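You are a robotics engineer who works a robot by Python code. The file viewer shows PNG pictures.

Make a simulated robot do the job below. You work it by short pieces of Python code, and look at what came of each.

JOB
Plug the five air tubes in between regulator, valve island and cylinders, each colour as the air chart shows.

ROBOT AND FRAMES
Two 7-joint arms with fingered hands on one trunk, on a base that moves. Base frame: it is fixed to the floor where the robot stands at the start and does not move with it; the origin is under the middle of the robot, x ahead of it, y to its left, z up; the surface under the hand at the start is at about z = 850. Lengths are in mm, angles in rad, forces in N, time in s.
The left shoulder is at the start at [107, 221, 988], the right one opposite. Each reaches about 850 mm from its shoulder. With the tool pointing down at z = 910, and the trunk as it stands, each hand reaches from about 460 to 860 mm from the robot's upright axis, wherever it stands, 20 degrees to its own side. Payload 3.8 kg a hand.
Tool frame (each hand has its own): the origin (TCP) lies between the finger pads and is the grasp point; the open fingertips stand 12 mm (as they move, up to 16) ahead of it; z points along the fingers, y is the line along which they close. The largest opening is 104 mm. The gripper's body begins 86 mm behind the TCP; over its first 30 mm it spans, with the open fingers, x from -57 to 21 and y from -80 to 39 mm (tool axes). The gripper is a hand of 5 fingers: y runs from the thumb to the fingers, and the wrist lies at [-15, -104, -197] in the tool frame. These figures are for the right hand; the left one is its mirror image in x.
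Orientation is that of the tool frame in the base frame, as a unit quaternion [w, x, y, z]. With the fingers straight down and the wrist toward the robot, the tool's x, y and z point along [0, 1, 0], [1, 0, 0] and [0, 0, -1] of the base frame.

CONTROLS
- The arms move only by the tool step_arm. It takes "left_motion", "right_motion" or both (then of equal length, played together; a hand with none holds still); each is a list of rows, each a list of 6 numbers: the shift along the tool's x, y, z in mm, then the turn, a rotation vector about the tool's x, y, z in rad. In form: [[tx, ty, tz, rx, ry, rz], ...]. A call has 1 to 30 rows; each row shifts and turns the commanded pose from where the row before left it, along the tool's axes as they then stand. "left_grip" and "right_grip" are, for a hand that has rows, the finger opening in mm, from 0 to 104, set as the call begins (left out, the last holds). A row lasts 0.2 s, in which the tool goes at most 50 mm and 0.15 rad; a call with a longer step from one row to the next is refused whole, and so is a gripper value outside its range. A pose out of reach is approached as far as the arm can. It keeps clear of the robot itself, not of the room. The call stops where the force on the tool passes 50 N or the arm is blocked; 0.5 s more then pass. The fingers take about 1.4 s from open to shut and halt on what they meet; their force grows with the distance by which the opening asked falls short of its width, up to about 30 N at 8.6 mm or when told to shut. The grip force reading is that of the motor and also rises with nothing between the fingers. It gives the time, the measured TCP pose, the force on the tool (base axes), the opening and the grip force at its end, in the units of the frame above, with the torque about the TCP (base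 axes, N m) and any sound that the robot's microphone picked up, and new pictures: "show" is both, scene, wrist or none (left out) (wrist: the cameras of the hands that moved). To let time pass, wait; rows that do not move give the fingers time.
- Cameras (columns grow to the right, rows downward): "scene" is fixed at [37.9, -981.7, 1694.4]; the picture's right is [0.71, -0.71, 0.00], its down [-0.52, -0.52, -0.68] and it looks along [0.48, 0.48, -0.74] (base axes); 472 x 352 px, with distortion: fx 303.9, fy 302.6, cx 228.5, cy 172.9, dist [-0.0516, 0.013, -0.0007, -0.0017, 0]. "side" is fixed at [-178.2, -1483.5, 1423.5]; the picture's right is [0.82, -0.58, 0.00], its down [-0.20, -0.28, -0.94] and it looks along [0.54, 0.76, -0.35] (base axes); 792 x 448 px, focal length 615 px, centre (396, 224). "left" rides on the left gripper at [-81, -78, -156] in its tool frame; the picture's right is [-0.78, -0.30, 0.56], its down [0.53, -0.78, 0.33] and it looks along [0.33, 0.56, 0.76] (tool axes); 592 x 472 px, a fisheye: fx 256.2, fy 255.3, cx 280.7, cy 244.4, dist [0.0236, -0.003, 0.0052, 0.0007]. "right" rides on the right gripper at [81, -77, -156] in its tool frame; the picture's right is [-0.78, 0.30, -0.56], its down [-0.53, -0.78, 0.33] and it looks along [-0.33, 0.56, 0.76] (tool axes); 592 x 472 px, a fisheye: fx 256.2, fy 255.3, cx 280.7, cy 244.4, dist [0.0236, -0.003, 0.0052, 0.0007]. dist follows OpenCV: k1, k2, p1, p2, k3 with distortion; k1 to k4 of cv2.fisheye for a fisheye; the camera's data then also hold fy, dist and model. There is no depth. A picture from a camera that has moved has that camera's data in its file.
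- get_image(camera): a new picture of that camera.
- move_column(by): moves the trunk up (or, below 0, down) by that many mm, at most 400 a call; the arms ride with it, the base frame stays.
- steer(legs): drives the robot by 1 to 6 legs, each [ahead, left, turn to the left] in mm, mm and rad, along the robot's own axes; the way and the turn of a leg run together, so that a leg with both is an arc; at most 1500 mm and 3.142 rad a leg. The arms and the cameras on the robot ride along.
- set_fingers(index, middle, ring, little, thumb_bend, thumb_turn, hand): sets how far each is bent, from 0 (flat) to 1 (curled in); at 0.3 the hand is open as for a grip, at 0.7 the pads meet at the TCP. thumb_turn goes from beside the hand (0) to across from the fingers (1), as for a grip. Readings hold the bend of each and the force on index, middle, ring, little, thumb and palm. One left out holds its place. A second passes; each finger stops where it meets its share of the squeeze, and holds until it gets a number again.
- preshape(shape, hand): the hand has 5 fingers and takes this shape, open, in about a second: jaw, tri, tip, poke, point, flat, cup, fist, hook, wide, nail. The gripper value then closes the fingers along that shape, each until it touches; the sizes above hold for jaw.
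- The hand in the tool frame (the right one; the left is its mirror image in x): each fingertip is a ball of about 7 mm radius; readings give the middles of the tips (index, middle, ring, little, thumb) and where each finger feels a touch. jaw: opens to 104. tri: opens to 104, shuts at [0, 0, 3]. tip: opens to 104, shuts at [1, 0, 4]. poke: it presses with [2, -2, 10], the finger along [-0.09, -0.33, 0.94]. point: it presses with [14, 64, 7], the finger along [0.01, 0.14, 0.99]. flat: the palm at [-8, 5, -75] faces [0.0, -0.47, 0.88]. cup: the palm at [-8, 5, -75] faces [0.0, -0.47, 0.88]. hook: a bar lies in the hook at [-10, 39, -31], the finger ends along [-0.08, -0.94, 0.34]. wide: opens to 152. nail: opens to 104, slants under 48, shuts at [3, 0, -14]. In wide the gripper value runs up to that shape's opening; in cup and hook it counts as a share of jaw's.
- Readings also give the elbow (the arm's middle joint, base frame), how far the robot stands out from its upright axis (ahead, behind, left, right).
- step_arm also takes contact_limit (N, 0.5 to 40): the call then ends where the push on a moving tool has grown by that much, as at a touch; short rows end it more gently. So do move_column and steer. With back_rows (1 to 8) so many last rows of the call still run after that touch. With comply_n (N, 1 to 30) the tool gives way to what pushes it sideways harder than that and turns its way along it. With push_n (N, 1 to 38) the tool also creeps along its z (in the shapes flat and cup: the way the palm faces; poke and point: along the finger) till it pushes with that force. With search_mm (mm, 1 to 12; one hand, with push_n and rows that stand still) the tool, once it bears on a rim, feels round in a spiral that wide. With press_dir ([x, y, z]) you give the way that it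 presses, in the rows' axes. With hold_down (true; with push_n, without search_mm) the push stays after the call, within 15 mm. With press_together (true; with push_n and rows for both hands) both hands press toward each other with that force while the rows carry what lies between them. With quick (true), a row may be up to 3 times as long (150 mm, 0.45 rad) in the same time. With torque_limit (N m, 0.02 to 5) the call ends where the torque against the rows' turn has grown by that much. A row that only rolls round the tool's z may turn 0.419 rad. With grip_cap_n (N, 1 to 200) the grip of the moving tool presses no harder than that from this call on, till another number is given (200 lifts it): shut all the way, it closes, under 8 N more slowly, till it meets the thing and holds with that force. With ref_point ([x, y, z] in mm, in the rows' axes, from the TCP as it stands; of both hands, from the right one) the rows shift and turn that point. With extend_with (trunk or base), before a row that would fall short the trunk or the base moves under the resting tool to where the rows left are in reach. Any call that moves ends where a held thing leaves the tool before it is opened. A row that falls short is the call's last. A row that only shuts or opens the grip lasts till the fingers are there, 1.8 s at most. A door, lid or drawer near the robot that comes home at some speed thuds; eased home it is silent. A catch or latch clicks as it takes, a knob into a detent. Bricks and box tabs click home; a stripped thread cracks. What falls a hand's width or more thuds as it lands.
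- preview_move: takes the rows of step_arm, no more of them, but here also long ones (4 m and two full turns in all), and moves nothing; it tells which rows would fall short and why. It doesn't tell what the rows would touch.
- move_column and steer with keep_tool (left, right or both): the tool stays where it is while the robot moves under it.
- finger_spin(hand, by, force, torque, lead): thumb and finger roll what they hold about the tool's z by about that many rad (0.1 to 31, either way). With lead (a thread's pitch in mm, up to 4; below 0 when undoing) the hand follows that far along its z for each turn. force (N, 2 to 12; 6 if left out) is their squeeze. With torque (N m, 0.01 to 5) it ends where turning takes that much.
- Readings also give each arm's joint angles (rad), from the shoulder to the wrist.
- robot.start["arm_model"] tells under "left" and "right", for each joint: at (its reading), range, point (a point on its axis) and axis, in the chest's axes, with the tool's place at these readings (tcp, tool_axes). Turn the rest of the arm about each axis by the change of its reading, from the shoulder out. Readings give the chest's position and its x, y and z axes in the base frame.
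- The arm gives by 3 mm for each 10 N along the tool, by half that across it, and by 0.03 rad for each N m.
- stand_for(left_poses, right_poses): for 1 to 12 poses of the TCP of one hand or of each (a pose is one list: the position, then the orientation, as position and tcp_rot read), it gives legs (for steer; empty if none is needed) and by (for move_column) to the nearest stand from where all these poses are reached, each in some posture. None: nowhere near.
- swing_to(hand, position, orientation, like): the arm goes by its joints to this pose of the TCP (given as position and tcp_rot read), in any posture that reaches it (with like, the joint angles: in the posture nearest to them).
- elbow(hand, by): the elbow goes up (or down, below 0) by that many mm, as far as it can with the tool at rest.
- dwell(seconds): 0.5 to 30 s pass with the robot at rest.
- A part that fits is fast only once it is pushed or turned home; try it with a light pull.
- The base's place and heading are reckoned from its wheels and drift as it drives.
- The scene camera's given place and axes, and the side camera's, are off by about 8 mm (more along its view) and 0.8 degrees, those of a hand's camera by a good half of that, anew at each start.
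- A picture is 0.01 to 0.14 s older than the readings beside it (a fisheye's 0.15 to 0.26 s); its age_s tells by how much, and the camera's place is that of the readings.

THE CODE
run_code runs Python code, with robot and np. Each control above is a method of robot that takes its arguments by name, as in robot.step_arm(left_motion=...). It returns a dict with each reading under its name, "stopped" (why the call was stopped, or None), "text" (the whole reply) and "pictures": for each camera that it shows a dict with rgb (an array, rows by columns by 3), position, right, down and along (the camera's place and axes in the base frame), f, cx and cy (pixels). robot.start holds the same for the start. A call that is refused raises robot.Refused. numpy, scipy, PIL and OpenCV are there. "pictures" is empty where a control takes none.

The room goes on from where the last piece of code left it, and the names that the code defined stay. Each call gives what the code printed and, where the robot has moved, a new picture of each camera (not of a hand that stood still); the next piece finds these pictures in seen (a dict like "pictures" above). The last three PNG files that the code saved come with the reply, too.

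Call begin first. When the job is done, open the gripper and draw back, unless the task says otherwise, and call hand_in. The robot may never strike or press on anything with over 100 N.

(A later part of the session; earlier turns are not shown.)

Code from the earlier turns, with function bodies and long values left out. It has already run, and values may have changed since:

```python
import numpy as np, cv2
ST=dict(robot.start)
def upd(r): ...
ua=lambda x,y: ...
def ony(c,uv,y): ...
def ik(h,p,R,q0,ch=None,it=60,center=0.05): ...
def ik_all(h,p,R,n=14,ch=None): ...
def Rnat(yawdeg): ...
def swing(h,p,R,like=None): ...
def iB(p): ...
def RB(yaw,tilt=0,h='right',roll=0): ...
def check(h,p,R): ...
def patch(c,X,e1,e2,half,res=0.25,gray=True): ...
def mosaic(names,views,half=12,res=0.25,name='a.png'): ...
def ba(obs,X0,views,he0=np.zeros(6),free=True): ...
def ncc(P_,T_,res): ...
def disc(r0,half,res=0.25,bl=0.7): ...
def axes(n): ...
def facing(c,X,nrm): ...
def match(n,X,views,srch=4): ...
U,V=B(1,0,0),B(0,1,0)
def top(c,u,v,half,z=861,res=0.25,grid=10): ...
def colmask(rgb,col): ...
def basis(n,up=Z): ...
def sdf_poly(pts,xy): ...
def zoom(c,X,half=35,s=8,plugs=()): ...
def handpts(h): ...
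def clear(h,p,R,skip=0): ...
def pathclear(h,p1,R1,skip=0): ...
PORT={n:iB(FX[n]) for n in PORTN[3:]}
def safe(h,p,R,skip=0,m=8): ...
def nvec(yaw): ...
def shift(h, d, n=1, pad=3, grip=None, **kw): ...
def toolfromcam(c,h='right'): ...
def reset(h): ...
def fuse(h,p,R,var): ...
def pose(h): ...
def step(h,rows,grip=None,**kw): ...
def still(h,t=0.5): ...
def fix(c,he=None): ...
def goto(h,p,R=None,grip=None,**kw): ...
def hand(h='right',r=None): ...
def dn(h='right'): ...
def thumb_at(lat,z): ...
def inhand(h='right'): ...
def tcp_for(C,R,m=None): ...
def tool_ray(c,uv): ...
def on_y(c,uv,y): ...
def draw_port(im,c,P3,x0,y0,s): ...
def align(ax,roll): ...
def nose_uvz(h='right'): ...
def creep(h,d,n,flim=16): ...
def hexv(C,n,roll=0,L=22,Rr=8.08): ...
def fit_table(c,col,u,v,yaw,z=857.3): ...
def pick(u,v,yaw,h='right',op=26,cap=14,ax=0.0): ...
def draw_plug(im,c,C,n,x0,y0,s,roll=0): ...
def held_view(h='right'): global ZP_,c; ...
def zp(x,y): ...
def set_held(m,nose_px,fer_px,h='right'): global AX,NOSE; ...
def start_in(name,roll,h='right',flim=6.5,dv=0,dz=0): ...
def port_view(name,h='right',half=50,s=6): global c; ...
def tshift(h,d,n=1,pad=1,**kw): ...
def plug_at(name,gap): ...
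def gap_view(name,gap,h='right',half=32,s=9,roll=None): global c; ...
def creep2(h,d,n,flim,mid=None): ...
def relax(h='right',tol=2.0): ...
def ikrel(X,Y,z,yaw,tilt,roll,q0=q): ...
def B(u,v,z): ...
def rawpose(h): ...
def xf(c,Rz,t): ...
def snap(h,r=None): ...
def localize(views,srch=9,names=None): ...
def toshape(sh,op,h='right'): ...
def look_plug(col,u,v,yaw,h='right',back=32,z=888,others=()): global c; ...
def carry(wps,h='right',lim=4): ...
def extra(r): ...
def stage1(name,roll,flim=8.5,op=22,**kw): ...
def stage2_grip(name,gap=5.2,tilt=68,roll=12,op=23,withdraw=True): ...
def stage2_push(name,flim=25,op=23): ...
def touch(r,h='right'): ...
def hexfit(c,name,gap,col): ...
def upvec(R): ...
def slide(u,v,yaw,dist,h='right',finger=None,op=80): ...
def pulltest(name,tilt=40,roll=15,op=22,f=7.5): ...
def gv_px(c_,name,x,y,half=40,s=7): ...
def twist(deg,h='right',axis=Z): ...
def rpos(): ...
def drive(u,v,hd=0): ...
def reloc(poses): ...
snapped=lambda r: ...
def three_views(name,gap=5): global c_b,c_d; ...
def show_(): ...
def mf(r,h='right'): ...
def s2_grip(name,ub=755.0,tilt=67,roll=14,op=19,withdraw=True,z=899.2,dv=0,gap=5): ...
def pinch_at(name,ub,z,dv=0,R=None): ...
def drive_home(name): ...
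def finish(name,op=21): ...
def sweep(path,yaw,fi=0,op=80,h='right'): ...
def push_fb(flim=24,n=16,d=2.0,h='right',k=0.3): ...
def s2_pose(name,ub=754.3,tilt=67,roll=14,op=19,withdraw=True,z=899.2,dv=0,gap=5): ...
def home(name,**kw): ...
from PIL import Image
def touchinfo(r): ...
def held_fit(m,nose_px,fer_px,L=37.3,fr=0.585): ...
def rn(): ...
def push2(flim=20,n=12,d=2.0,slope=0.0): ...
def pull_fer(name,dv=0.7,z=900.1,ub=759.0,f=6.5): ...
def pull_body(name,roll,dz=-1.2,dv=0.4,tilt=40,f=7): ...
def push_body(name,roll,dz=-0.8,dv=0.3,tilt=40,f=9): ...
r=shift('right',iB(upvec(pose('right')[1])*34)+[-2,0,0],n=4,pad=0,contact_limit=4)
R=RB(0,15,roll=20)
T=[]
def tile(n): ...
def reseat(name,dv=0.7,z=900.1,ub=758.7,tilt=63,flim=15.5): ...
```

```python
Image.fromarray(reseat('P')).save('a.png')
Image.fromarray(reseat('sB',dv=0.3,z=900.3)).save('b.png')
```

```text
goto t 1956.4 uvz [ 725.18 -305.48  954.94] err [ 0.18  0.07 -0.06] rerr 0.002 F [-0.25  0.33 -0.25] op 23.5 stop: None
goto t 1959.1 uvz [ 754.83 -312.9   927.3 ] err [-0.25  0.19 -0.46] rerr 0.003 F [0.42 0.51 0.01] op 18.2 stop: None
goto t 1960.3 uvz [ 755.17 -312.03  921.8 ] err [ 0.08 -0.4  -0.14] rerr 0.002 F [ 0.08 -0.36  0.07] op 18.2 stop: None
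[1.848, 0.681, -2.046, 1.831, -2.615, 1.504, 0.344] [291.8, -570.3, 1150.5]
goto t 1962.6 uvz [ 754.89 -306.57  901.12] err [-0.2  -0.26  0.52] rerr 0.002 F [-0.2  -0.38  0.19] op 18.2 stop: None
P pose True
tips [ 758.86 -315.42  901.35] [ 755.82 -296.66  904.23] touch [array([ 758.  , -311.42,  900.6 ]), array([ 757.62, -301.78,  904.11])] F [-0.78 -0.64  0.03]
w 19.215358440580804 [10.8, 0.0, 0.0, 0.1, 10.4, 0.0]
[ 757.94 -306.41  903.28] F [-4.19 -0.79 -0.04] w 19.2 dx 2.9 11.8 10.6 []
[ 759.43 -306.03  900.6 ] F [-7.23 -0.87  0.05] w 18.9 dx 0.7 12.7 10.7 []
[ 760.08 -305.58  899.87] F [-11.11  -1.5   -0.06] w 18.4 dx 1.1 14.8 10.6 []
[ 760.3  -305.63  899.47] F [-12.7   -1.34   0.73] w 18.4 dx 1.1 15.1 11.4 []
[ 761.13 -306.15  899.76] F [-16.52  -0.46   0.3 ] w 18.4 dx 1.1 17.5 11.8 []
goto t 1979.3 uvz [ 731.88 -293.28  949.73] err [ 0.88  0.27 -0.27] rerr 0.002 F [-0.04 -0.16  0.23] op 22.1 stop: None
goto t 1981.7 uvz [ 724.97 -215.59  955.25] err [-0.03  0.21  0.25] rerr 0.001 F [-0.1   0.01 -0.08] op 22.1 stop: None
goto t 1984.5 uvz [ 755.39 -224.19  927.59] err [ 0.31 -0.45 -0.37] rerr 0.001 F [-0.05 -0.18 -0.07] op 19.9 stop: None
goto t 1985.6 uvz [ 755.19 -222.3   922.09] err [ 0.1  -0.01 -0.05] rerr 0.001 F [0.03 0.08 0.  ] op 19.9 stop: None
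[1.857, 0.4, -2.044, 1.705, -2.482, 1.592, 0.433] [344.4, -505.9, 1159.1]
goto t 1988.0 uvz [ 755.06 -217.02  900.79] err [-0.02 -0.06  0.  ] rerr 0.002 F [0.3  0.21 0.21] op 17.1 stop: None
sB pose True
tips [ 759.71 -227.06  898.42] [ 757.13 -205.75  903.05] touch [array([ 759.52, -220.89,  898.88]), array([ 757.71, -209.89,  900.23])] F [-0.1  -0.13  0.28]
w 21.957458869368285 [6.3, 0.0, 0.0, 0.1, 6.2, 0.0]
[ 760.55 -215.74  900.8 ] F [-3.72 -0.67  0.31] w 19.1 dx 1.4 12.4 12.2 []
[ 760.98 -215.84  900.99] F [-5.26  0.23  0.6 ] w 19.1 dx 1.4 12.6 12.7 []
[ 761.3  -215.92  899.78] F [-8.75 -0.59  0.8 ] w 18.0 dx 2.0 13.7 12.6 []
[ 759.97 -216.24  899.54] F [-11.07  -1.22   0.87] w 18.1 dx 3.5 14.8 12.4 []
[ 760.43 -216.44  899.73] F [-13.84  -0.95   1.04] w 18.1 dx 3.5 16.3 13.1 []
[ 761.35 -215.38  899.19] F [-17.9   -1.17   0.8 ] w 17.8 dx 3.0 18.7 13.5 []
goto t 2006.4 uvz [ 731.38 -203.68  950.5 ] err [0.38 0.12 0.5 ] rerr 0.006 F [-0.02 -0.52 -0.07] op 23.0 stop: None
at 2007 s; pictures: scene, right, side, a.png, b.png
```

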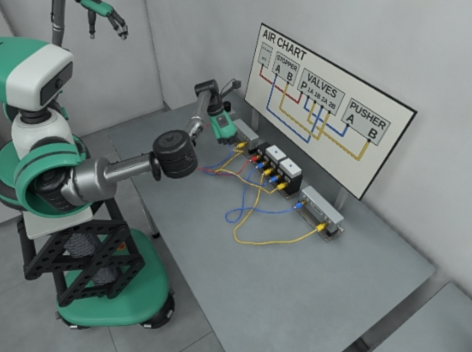

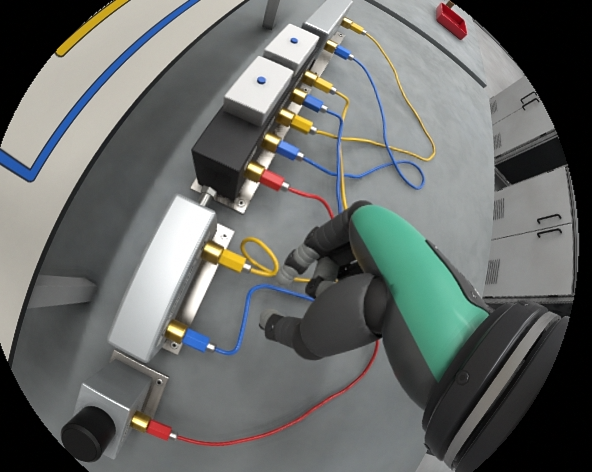

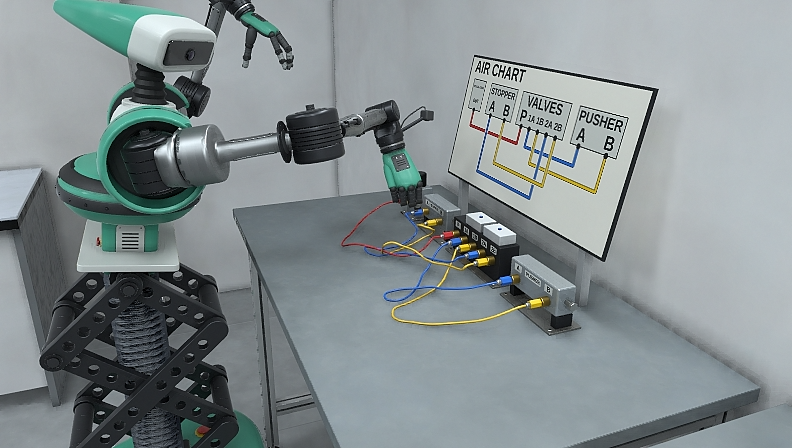

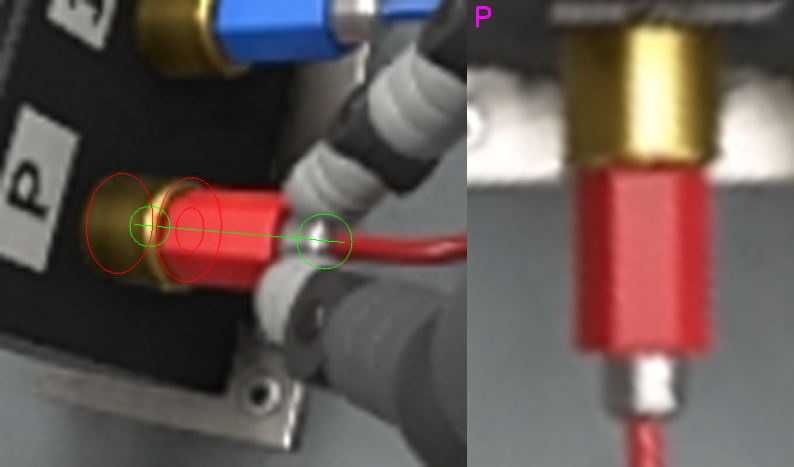

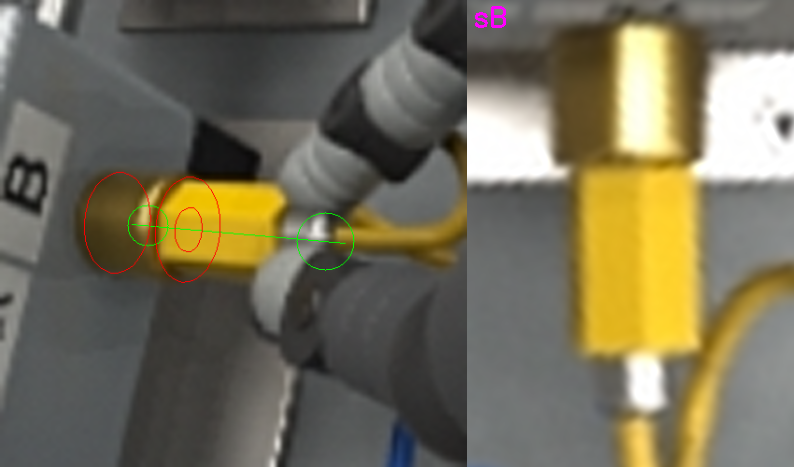

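```python
Image.fromarray(reseat('sA',dv=0.3,z=900.2)).save('a.png')
for (u,z,tilt,roll) in [(725,955,45,15),(755,927,63,14),(755,901,63,14),(768,901,63,14)]:
    print(check('right',B(u,-32,z),RB(0,tilt,roll=roll))[:200])
```

```text
goto t 2008.5 uvz [ 724.69 -136.35  955.36] err [-0.31 -0.35  0.36] rerr 0.003 F [-0.27 -0.12 -0.12] op 23.0 stop: None
goto t 2011.0 uvz [ 754.62 -144.28  928.11] err [-0.46 -0.34  0.25] rerr 0.001 F [ 0.23  0.73 -0.13] op 19.1 stop: None
goto t 2012.2 uvz [ 755.32 -142.49  921.9 ] err [ 0.23 -0.01 -0.14] rerr 0.002 F [0.13 0.01 0.34] op 19.1 stop: None
[1.855, 0.136, -2.051, 1.511, -2.358, 1.62, 0.471] [375.6, -436.1, 1159.6]
goto t 2014.5 uvz [ 755.06 -137.52  900.76] err [-0.02 -0.35  0.06] rerr 0.001 F [-0.17 -0.34 -0.42] op 19.1 stop: None
sA pose True
tips [ 759.82 -146.12  898.78] [ 757.18 -126.63  902.49] touch [array([ 759.33, -142.36,  899.39]), array([ 758.41, -133.15,  900.91])] F [-0.83 -0.01  0.29]
w 20.012246250733575 [5.5, 0.0, 0.1, 0.0, 5.4, 0.0]
[ 759.52 -137.18  900.77] F [-4.93 -0.94  0.25] w 18.8 dx 2.6 12.3 10.3 []
[ 759.93 -137.18  901.67] F [-8.31 -1.26  0.  ] w 18.8 dx 2.6 13.9 10.5 []
[ 759.96 -136.65  901.34] F [-11.71  -1.16   0.72] w 19.8 dx 4.1 15.8 10.9 []
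[ 760.45 -135.69  901.05] F [-14.7   -1.43   0.24] w 19.8 dx 4.1 17.3 11.3 []
[ 761.57 -136.69  900.29] F [-17.56  -0.95   0.55] w 18.9 dx 2.7 14.6 8.9 []
goto t 2032.0 uvz [ 730.78 -123.62  950.55] err [-0.22  0.38  0.55] rerr 0.003 F [-0.38  0.07  0.16] op 23.5 stop: None
every row is in reach
right fingertips at the last pose, as now bent (base frame): [[697.0, -215.0, 947.0], [658.0, -192.0, 982.0], [642.0, -183.0, 977.0], [630.0, -178.0, 974.0], [704.0, -179.0, 957.
every row is in reach
right fingertips at the last pose, as now bent (base frame): [[726.0, -222.0, 921.0], [681.0, -193.0, 941.0], [668.0, -184.0, 931.0], [659.0, -179.0, 924.0], [733.0, -187.0, 929.
every row is in reach
right fingertips at the last pose, as now bent (base frame): [[726.0, -222.0, 895.0], [681.0, -193.0, 915.0], [668.0, -184.0, 905.0], [659.0, -179.0, 898.0], [733.0, -187.0, 903.
every row is in reach
right fingertips at the last pose, as now bent (base frame): [[739.0, -225.0, 895.0], [694.0, -196.0, 915.0], [681.0, -187.0, 905.0], [672.0, -182.0, 898.0], [746.0, -190.0, 903.
at 2033 s; pictures: scene, right, side, a.png
```

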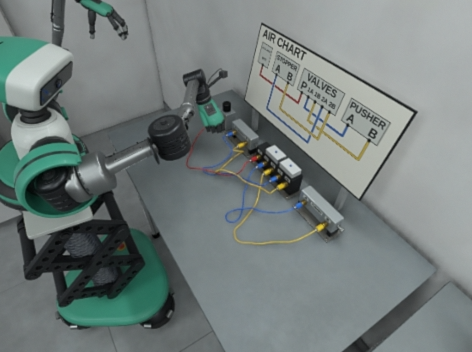

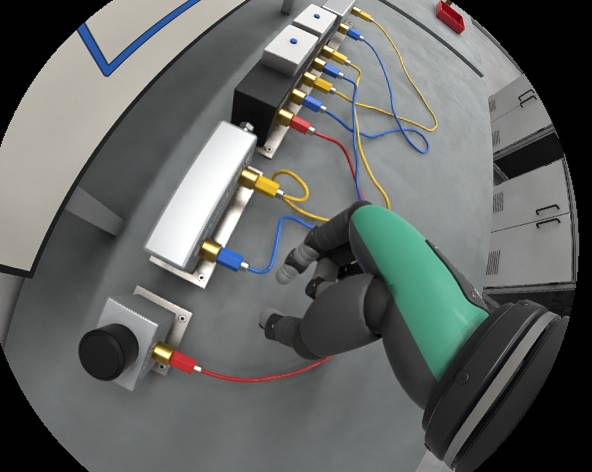

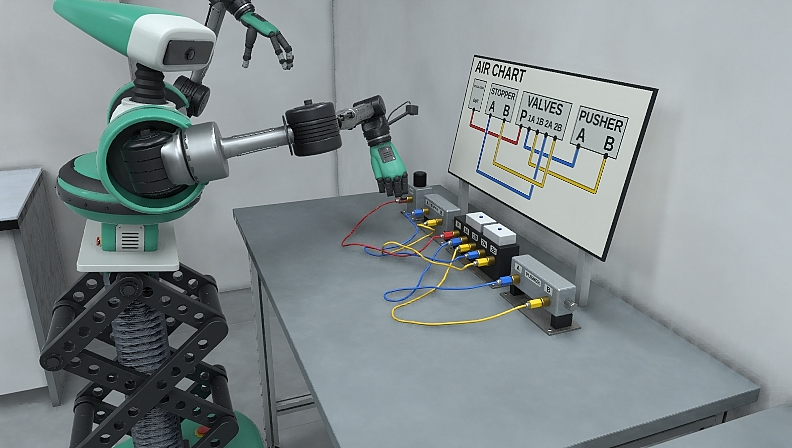

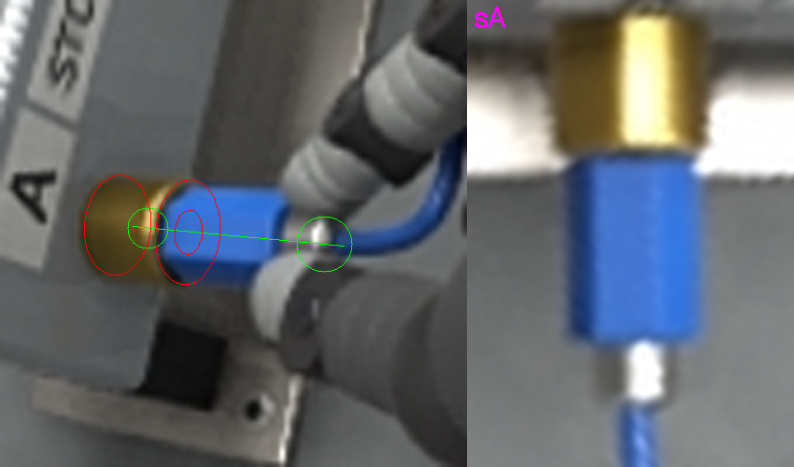

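```python
Image.fromarray(reseat('OUT',dv=0.0,z=900.2)).save('a.png')
```

```text
goto t 2034.4 uvz [725.2  -31.65 954.71] err [ 0.2  -0.35 -0.29] rerr 0.002 F [-0.04  0.23  0.36] op 23.5 stop: None
goto t 2037.1 uvz [754.7  -39.12 928.12] err [-0.39  0.42  0.26] rerr 0.001 F [ 0.19 -0.23  0.45] op 18.4 stop: None
goto t 2038.3 uvz [754.94 -38.53 921.85] err [-0.14 -0.45 -0.19] rerr 0.001 F [0.43 0.05 0.28] op 18.4 stop: None
[1.621, -0.145, -1.808, 1.141, -2.553, 1.724, 0.293] [385.5, -351.1, 1102.1]
goto t 2040.6 uvz [755.16 -32.94 900.61] err [ 0.08 -0.18 -0.08] rerr 0.001 F [0.35 0.08 0.35] op 18.4 stop: None
OUT pose True
tips [760.16 -42.11 900.03] [758.01 -21.75 902.28] touch [array([762.12, -38.32, 899.71]), array([758.11, -28.32, 902.22])] F [-1.04  0.24  0.05]
w 20.594659501919423 [10.7, 0.0, 0.1, 0.1, 10.5, 0.1]
[759.66 -32.67 900.87] F [-4.86 -0.43  0.07] w 19.1 dx 3.3 12.4 10.5 []
[759.83 -33.81 899.38] F [-8.57 -0.86 -0.48] w 19.2 dx 4.5 14.6 10.6 []
[760.17 -33.94 899.38] F [-10.93  -1.57  -0.47] w 19.2 dx 4.5 15.9 11.2 []
[758.45 -32.28 899.58] F [-14.69  -1.83  -0.14] w 19.2 dx 4.5 18.1 11.3 []
[759.23 -32.03 899.35] F [-18.93  -2.03  -0.03] w 19.6 dx 5.0 20.6 11.7 []
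goto t 2057.3 uvz [731.18 -19.52 950.65] err [ 0.18 -0.22  0.65] rerr 0.005 F [-0.36  0.22  0.03] op 22.4 stop: None
at 2058 s; pictures: scene, right, side, a.png
```

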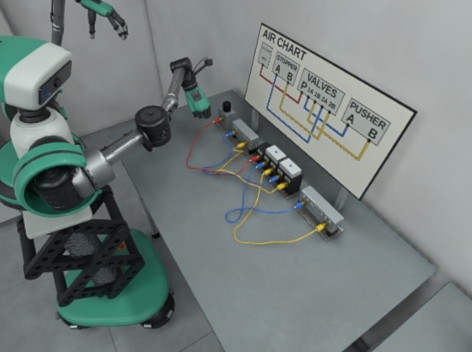

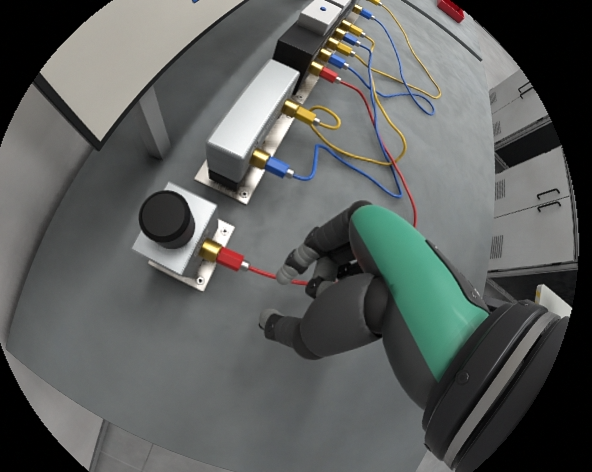

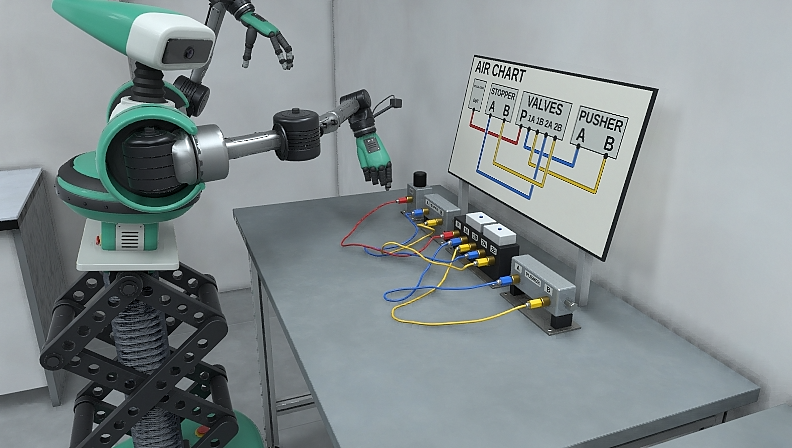

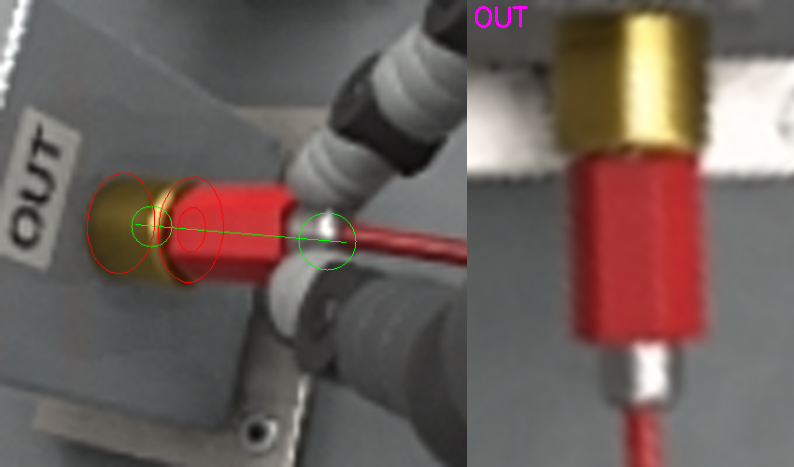

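```python
R=RB(0,20,roll=18); p=B(670,-270,1000); safe('right',p,R); goto('right',p,R)
drive(120,-340)
LV=reloc([(735,-520,960,0,15,20),(690,-480,955,0,45,15),(720,-620,960,0,30,15)])
print(rpos())
T=[]
for v in LV:
    b,o=zoom(fix(v),B(*PORT['pA']),45,5); draw_port(b,fix(v),PORT['pA'],*o); T.append(b)
Image.fromarray(np.hstack(T)).save('a.png')
```

```text
goto t 2060.0 uvz [ 670.47 -269.06 1001.15] err [0.47 0.94 1.15] rerr 0.004 F [-0.11 -0.18  0.38] op 22.3 stop: None
drive None (np.float64(119.25470683276322), np.float64(-341.8200772491346), np.float64(8.337345181708145e-05))
goto t 2063.8 uvz [ 734.9  -519.86  959.84] err [-0.1   0.14 -0.16] rerr 0.003 F [ 0.79 -0.3  -0.25] op 22.3 stop: None
goto t 2066.0 uvz [ 690.15 -480.36  955.29] err [ 0.15 -0.36  0.29] rerr 0.002 F [-0.32  0.23 -0.05] op 22.3 stop: None
goto t 2068.2 uvz [ 719.17 -623.1   961.17] err [-0.83 -3.1   1.17] rerr 0.005 F [ 0.09 -0.35  0.08] op 22.3 stop: None
n 17 x [-1.26 -2.05 -0.38  0.62] rms 0.52
n 16 x [ 0.17  0.05 -0.23  0.43] rms 0.44
n 16 x [ 0.    0.   -0.    0.43] rms 0.44
['l1A', 'l1B', 'l2A', 'l2B', 'lP', 'led1', 'led2', 'lpA', 'psL', 'psR', 'vsR']
(np.float64(119.29266369119219), np.float64(-339.7009531990166), np.float64(8.337345181708145e-05))
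at 2069 s; pictures: scene, right, left, side, a.png
```

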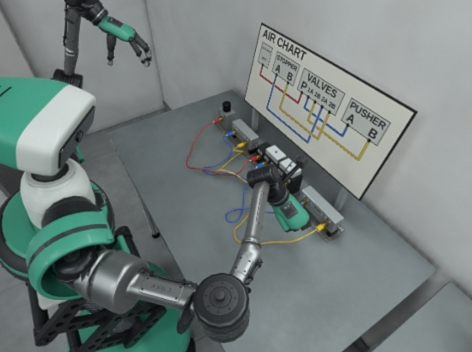

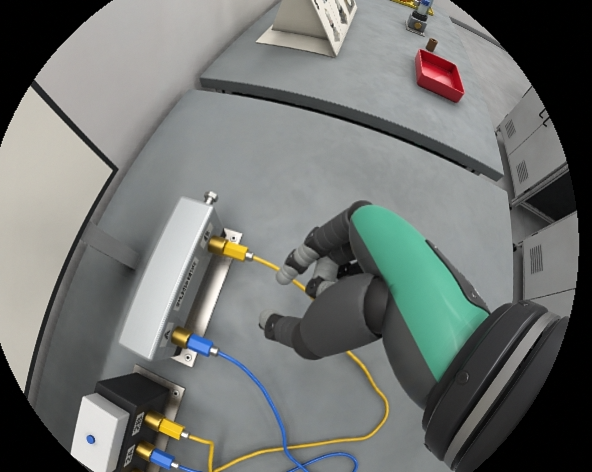

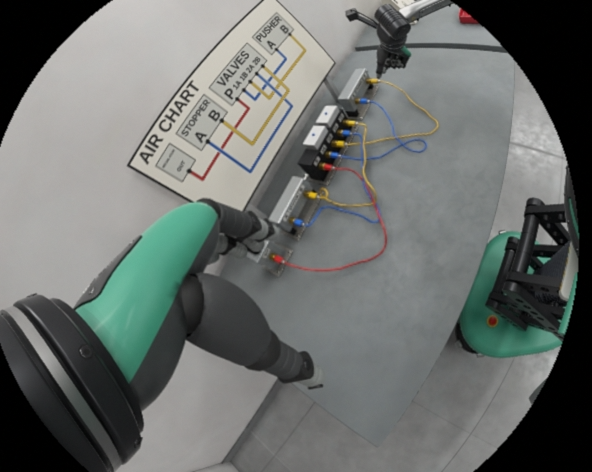

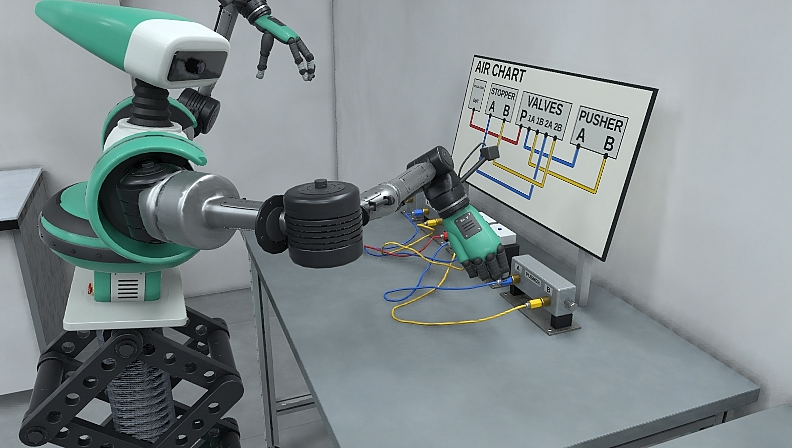

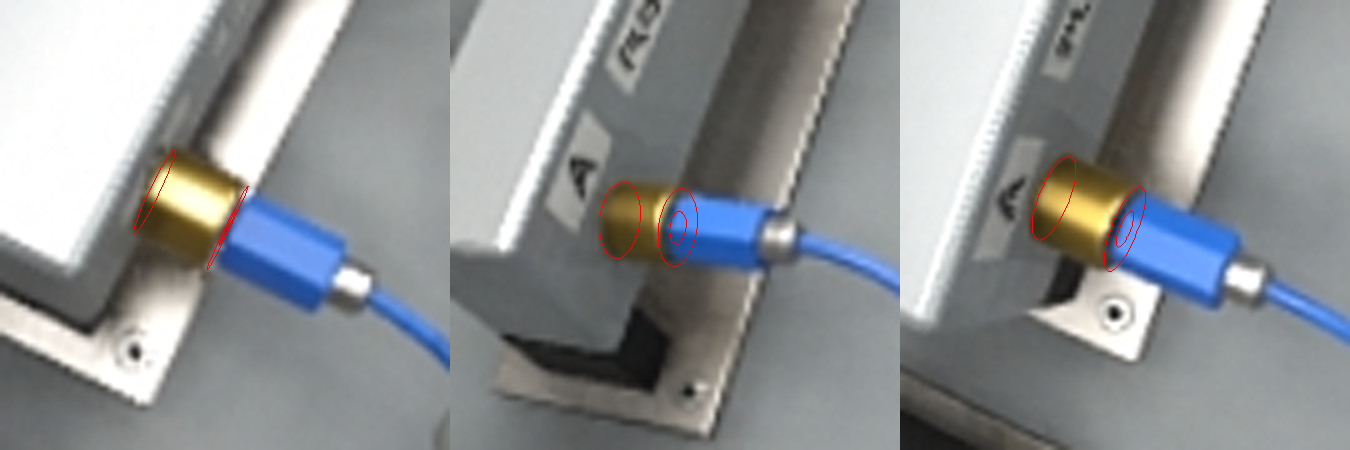

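```python
print(ST['right_elbow'],ST['right_joint angles'])
if ST['right_elbow'][2]<1150:
    r=upd(robot.elbow(hand='right',by=float(1170-ST['right_elbow'][2]))); reset('right'); print(r['stopped'],ST['right_elbow'],ST['right_joint angles'])
still('right')
Image.fromarray(reseat('pA',dv=0.0,z=900.3,ub=758.5)).save('a.png')
```

```text
[174.8, -846.0, 1157.4] [1.848, 0.958, -1.686, 1.787, -2.105, 1.571, -0.501]
goto t 2070.4 uvz [ 725.79 -560.17  954.91] err [ 0.79  0.24 -0.09] rerr 0.001 F [ 0.27 -0.08 -0.11] op 22.3 stop: None
goto t 2073.3 uvz [ 755.04 -568.51  927.39] err [ 0.16  0.14 -0.57] rerr 0.001 F [0.17 0.01 0.23] op 21.0 stop: None
goto t 2074.4 uvz [ 754.82 -567.5   922.09] err [-0.06 -0.3  -0.05] rerr 0.001 F [ 0.6   0.27 -0.09] op 21.0 stop: None
[1.709, 0.78, -1.866, 1.848, -2.717, 1.522, 0.225] [220.5, -819.1, 1118.0]
goto t 2076.7 uvz [ 754.72 -561.84  900.63] err [-0.16  0.03 -0.16] rerr 0.002 F [-0.07  0.1   0.2 ] op 21.0 stop: None
pA pose True
tips [ 757.14 -571.57  897.3 ] [ 756.8  -551.36  901.  ] touch [array([ 757.81, -566.27,  898.38]), array([ 757.53, -557.07,  900.35])] F [-0.44  0.59 -0.07]
w 20.54336875977258 [7.7, 0.0, 0.0, 0.0, 8.8, 0.0]
[ 758.1  -559.68  898.85] F [-2.75  0.56  0.28] w 20.5 dx 1.3 8.7 9.4 []
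[ 758.93 -559.28  899.34] F [-6.68  0.2  -0.19] w 20.5 dx 1.3 9.4 9.2 []
[ 759.32 -561.39  899.1 ] F [-9.    0.13 -0.03] w 19.6 dx 1.6 9.7 10.2 []
[ 759.32 -561.47  900.71] F [-9.77  0.17  0.07] w 19.4 dx 1.8 9.9 10.6 []
[ 760.47 -561.59  899.55] F [-12.98   1.14  -0.41] w 19.3 dx 1.6 11.4 11.4 []
[ 760.99 -561.16  899.87] F [-14.72   0.49   0.16] w 19.9 dx 1.1 12.1 12.1 []
[ 762.09 -561.67  899.74] F [-18.38   0.6    0.48] w 19.7 dx 1.6 14.4 13.0 []
goto t 2095.3 uvz [ 731.97 -548.8   949.92] err [ 0.97 -0.39 -0.08] rerr 0.002 F [-0.03  0.42 -0.15] op 19.7 stop: None
at 2096 s; pictures: scene, right, side, a.png
```

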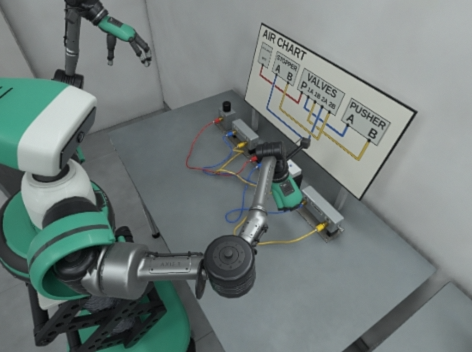

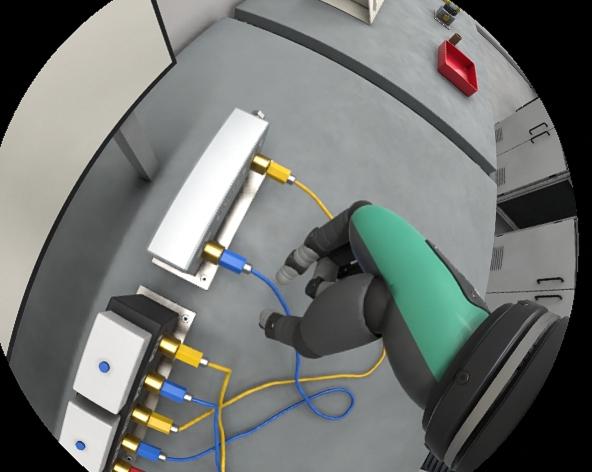

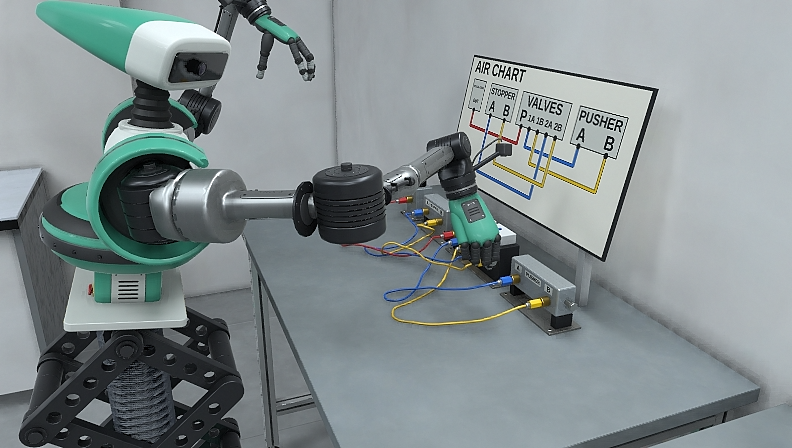

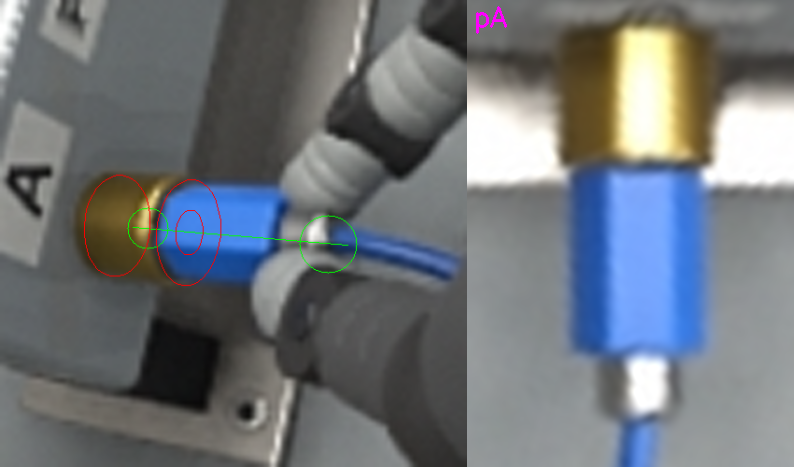

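```python
Image.fromarray(reseat('pB',dv=0.0,z=900.3,ub=758.5)).save('a.png')
R=RB(35,20,roll=0); p=B(620,-470,1030); safe('right',p,R); goto('right',p,R); c1=still('right')
Image.fromarray(cv2.resize(c1['rgb'],None,fx=2,fy=2,interpolation=cv2.INTER_CUBIC)).save('b.png')
```

```text
goto t 2097.5 uvz [ 725.55 -659.91  955.52] err [0.55 0.39 0.52] rerr 0.002 F [ 0.13 -0.65  0.45] op 19.7 stop: None
goto t 2100.3 uvz [ 754.76 -668.61  927.53] err [-0.13 -0.07 -0.43] rerr 0.000 F [ 0.29  0.11 -0.04] op 17.7 stop: None
goto t 2101.4 uvz [ 755.15 -666.85  922.15] err [0.26 0.24 0.01] rerr 0.000 F [0.25 0.18 0.22] op 17.7 stop: None
[1.688, 1.051, -1.822, 1.887, -2.773, 1.339, 0.098] [152.4, -855.3, 1112.6]
goto t 2103.7 uvz [ 754.82 -661.98  900.63] err [-0.07 -0.21 -0.16] rerr 0.000 F [ 0.34 -0.12 -0.14] op 17.7 stop: None
pB pose True
tips [ 758.31 -670.92  897.36] [ 757.46 -651.77  901.57] touch [array([ 759.51, -665.68,  897.01]), array([ 757.06, -656.1 ,  900.35])] F [0.04 0.12 0.57]
w 19.62702218880898 [5.1, 0.1, 0.0, 0.1, 5.2, 0.0]
[ 758.67 -661.17  900.97] F [-1.48  0.71  0.53] w 19.6 dx 0.9 5.4 5.8 []
[ 759.42 -661.12  901.26] F [-4.59  0.26  0.55] w 18.6 dx 1.8 10.9 11.2 []
[ 759.9  -661.29  899.87] F [-8.96  0.17  0.39] w 19.4 dx 2.1 11.8 11.9 []
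[ 760.45 -661.92  900.27] F [-10.81   0.25   0.07] w 18.2 dx 1.7 12.6 12.5 []
[ 760.99 -662.4   899.02] F [-13.77   0.78   0.88] w 18.6 dx 2.1 13.3 13.6 []
[ 761.28 -661.96  899.4 ] F [-17.62   0.5    1.28] w 19.5 dx 2.7 17.1 12.9 []
goto t 2121.9 uvz [ 730.34 -647.92  950.2 ] err [-0.66  0.38  0.2 ] rerr 0.001 F [-0.25 -0.11 -0.12] op 19.2 stop: None
goto t 2124.3 uvz [ 619.71 -470.43 1030.06] err [-0.29 -0.43  0.06] rerr 0.005 F [-0.62  0.53 -0.05] op 19.2 stop: None
at 2125 s; pictures: scene, right, side, a.png, b.png
```

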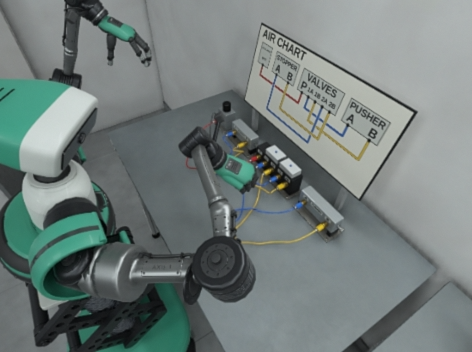

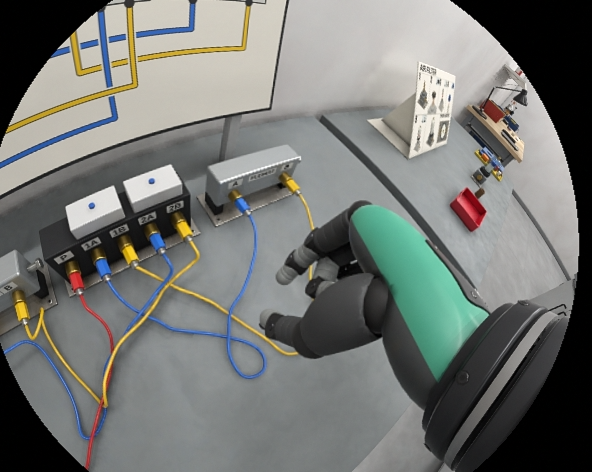

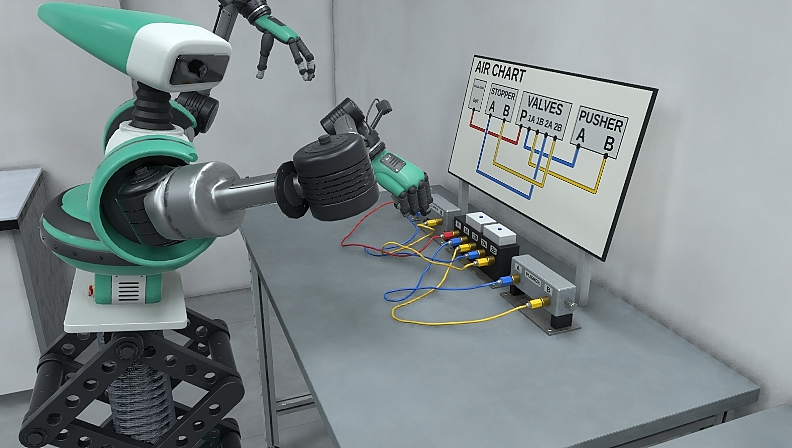

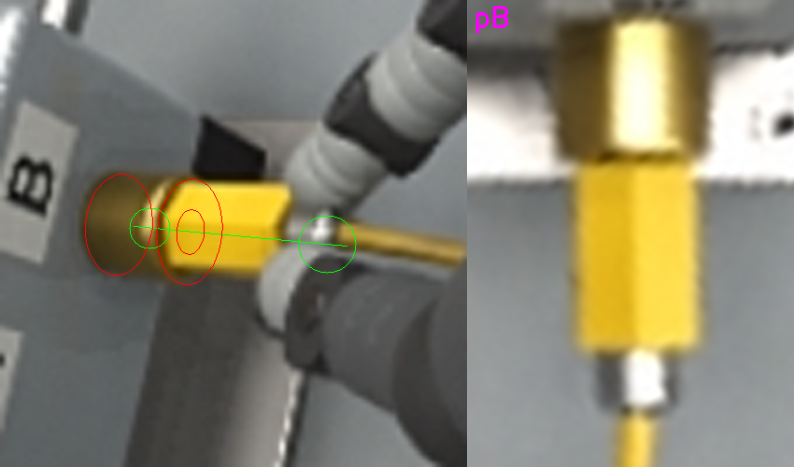

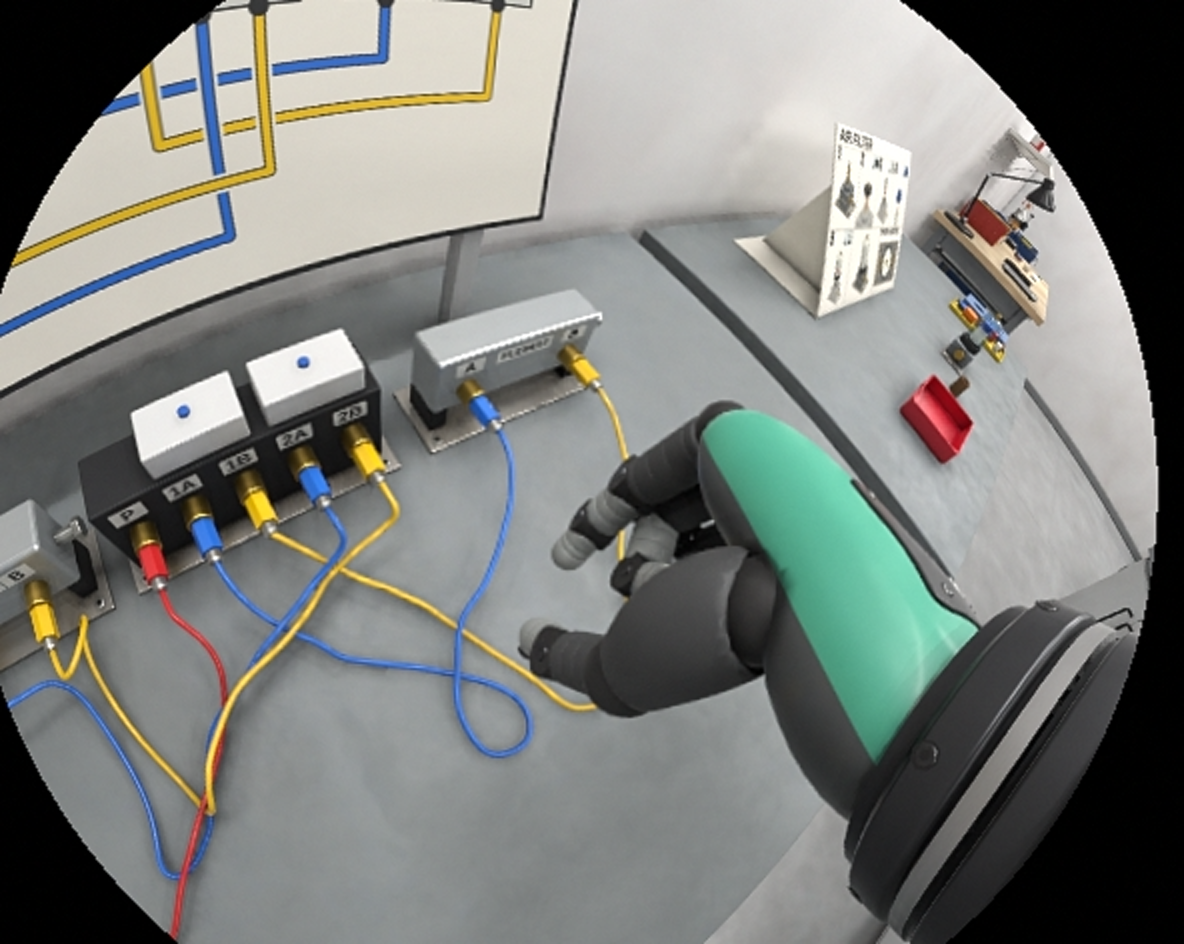

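```python
R=RB(30,10,roll=0); p=B(560,-440,1130); safe('right',p,R); goto('right',p,R)
r=upd(robot.preshape(shape='jaw',hand='right')); reset('right'); r=step('right',[[0]*6]*5,grip=104)
r=upd(robot.dwell(seconds=3)); print(r['right_opening'],r['left_opening'],r['right_mean force'],r['left_mean force'],r['stopped'],extra(r))
s=robot.get_image(camera='side')['pictures']['side']['rgb']; Image.fromarray(cv2.resize(s[40:350,320:680],None,fx=3.5,fy=3.5,interpolation=cv2.INTER_CUBIC)).save('a.png')
l=robot.get_image(camera='left')['pictures']['left']['rgb']; Image.fromarray(cv2.resize(l[0:300,110:470],None,fx=3.3,fy=3.3,interpolation=cv2.INTER_CUBIC)).save('b.png')
```

```text
goto t 2126.2 uvz [ 560.74 -440.02 1130.29] err [ 0.74 -0.02  0.29] rerr 0.004 F [-0.18 -0.22  0.2 ] op 19.2 stop: None
95.2 104.1 [-0.02, -0.02, -0.03] [0.02, -0.1, 0.0] None []
at 2133 s; pictures: scene, right, side, a.png, b.png
```

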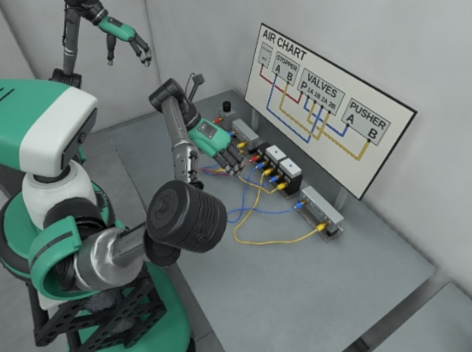

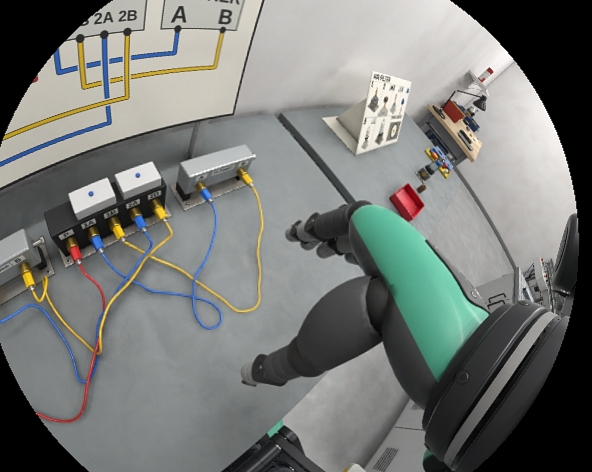

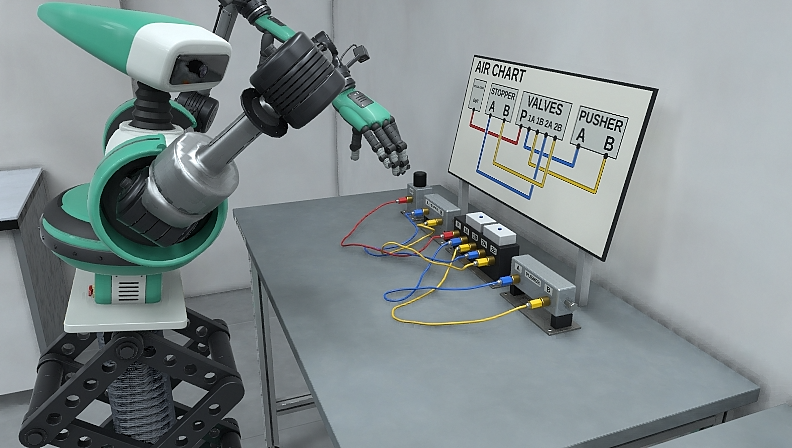

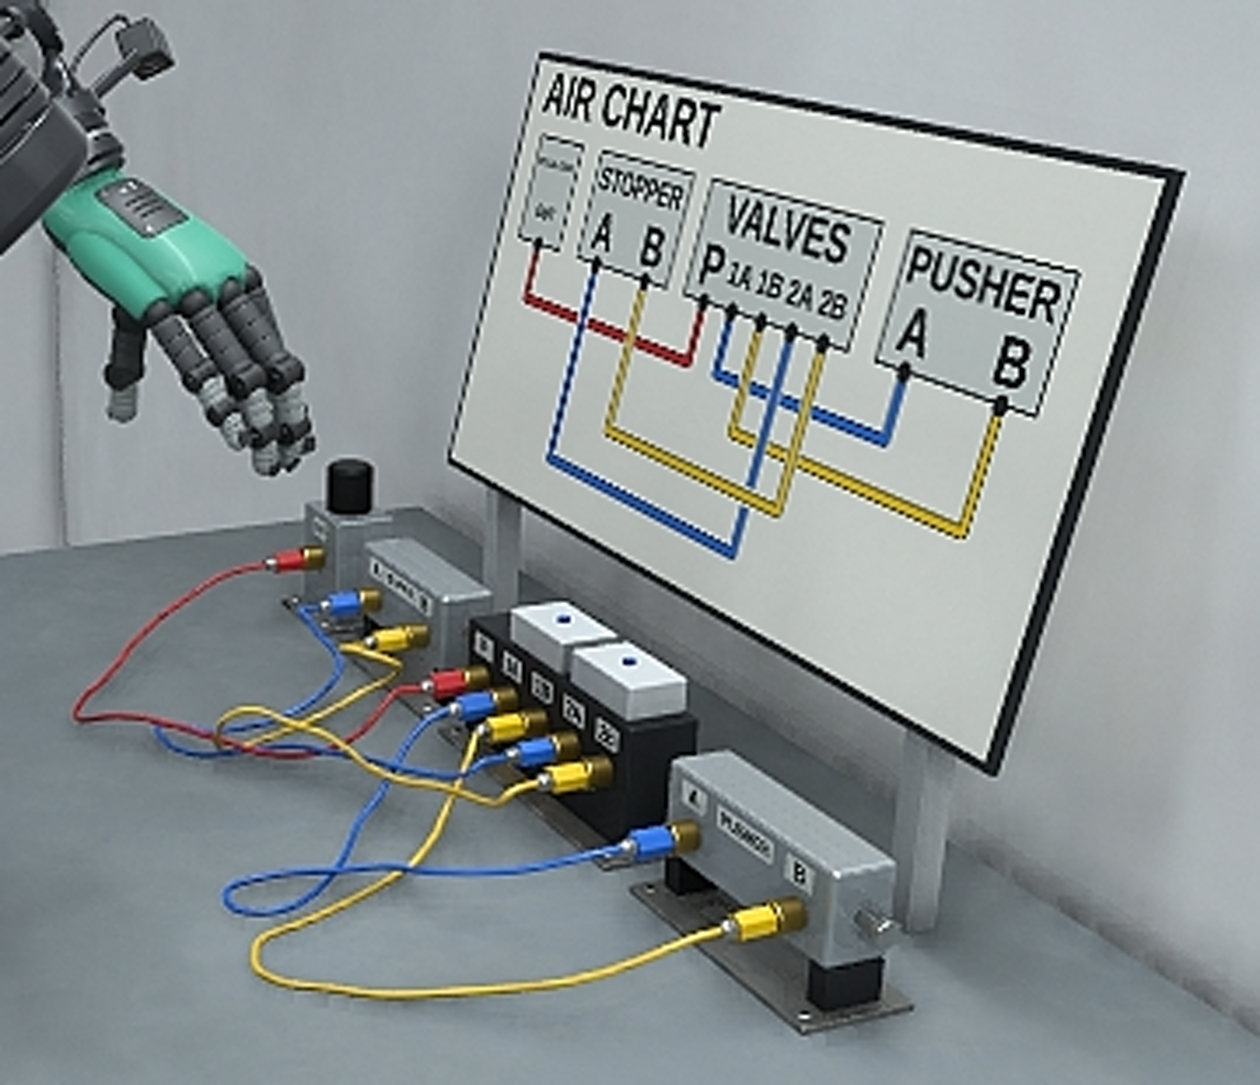

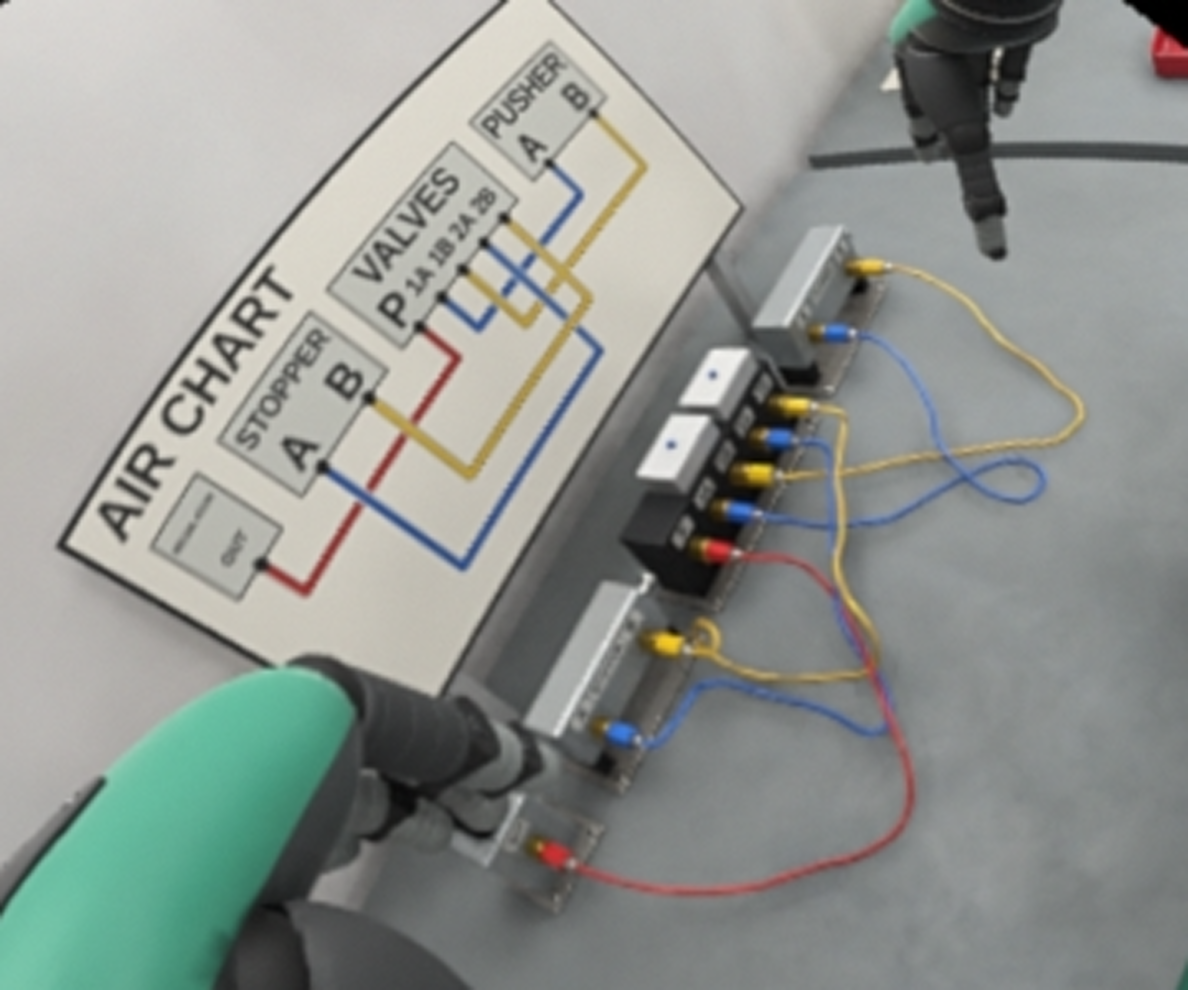

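Request:
hand_in()

```text
Handed in.
```

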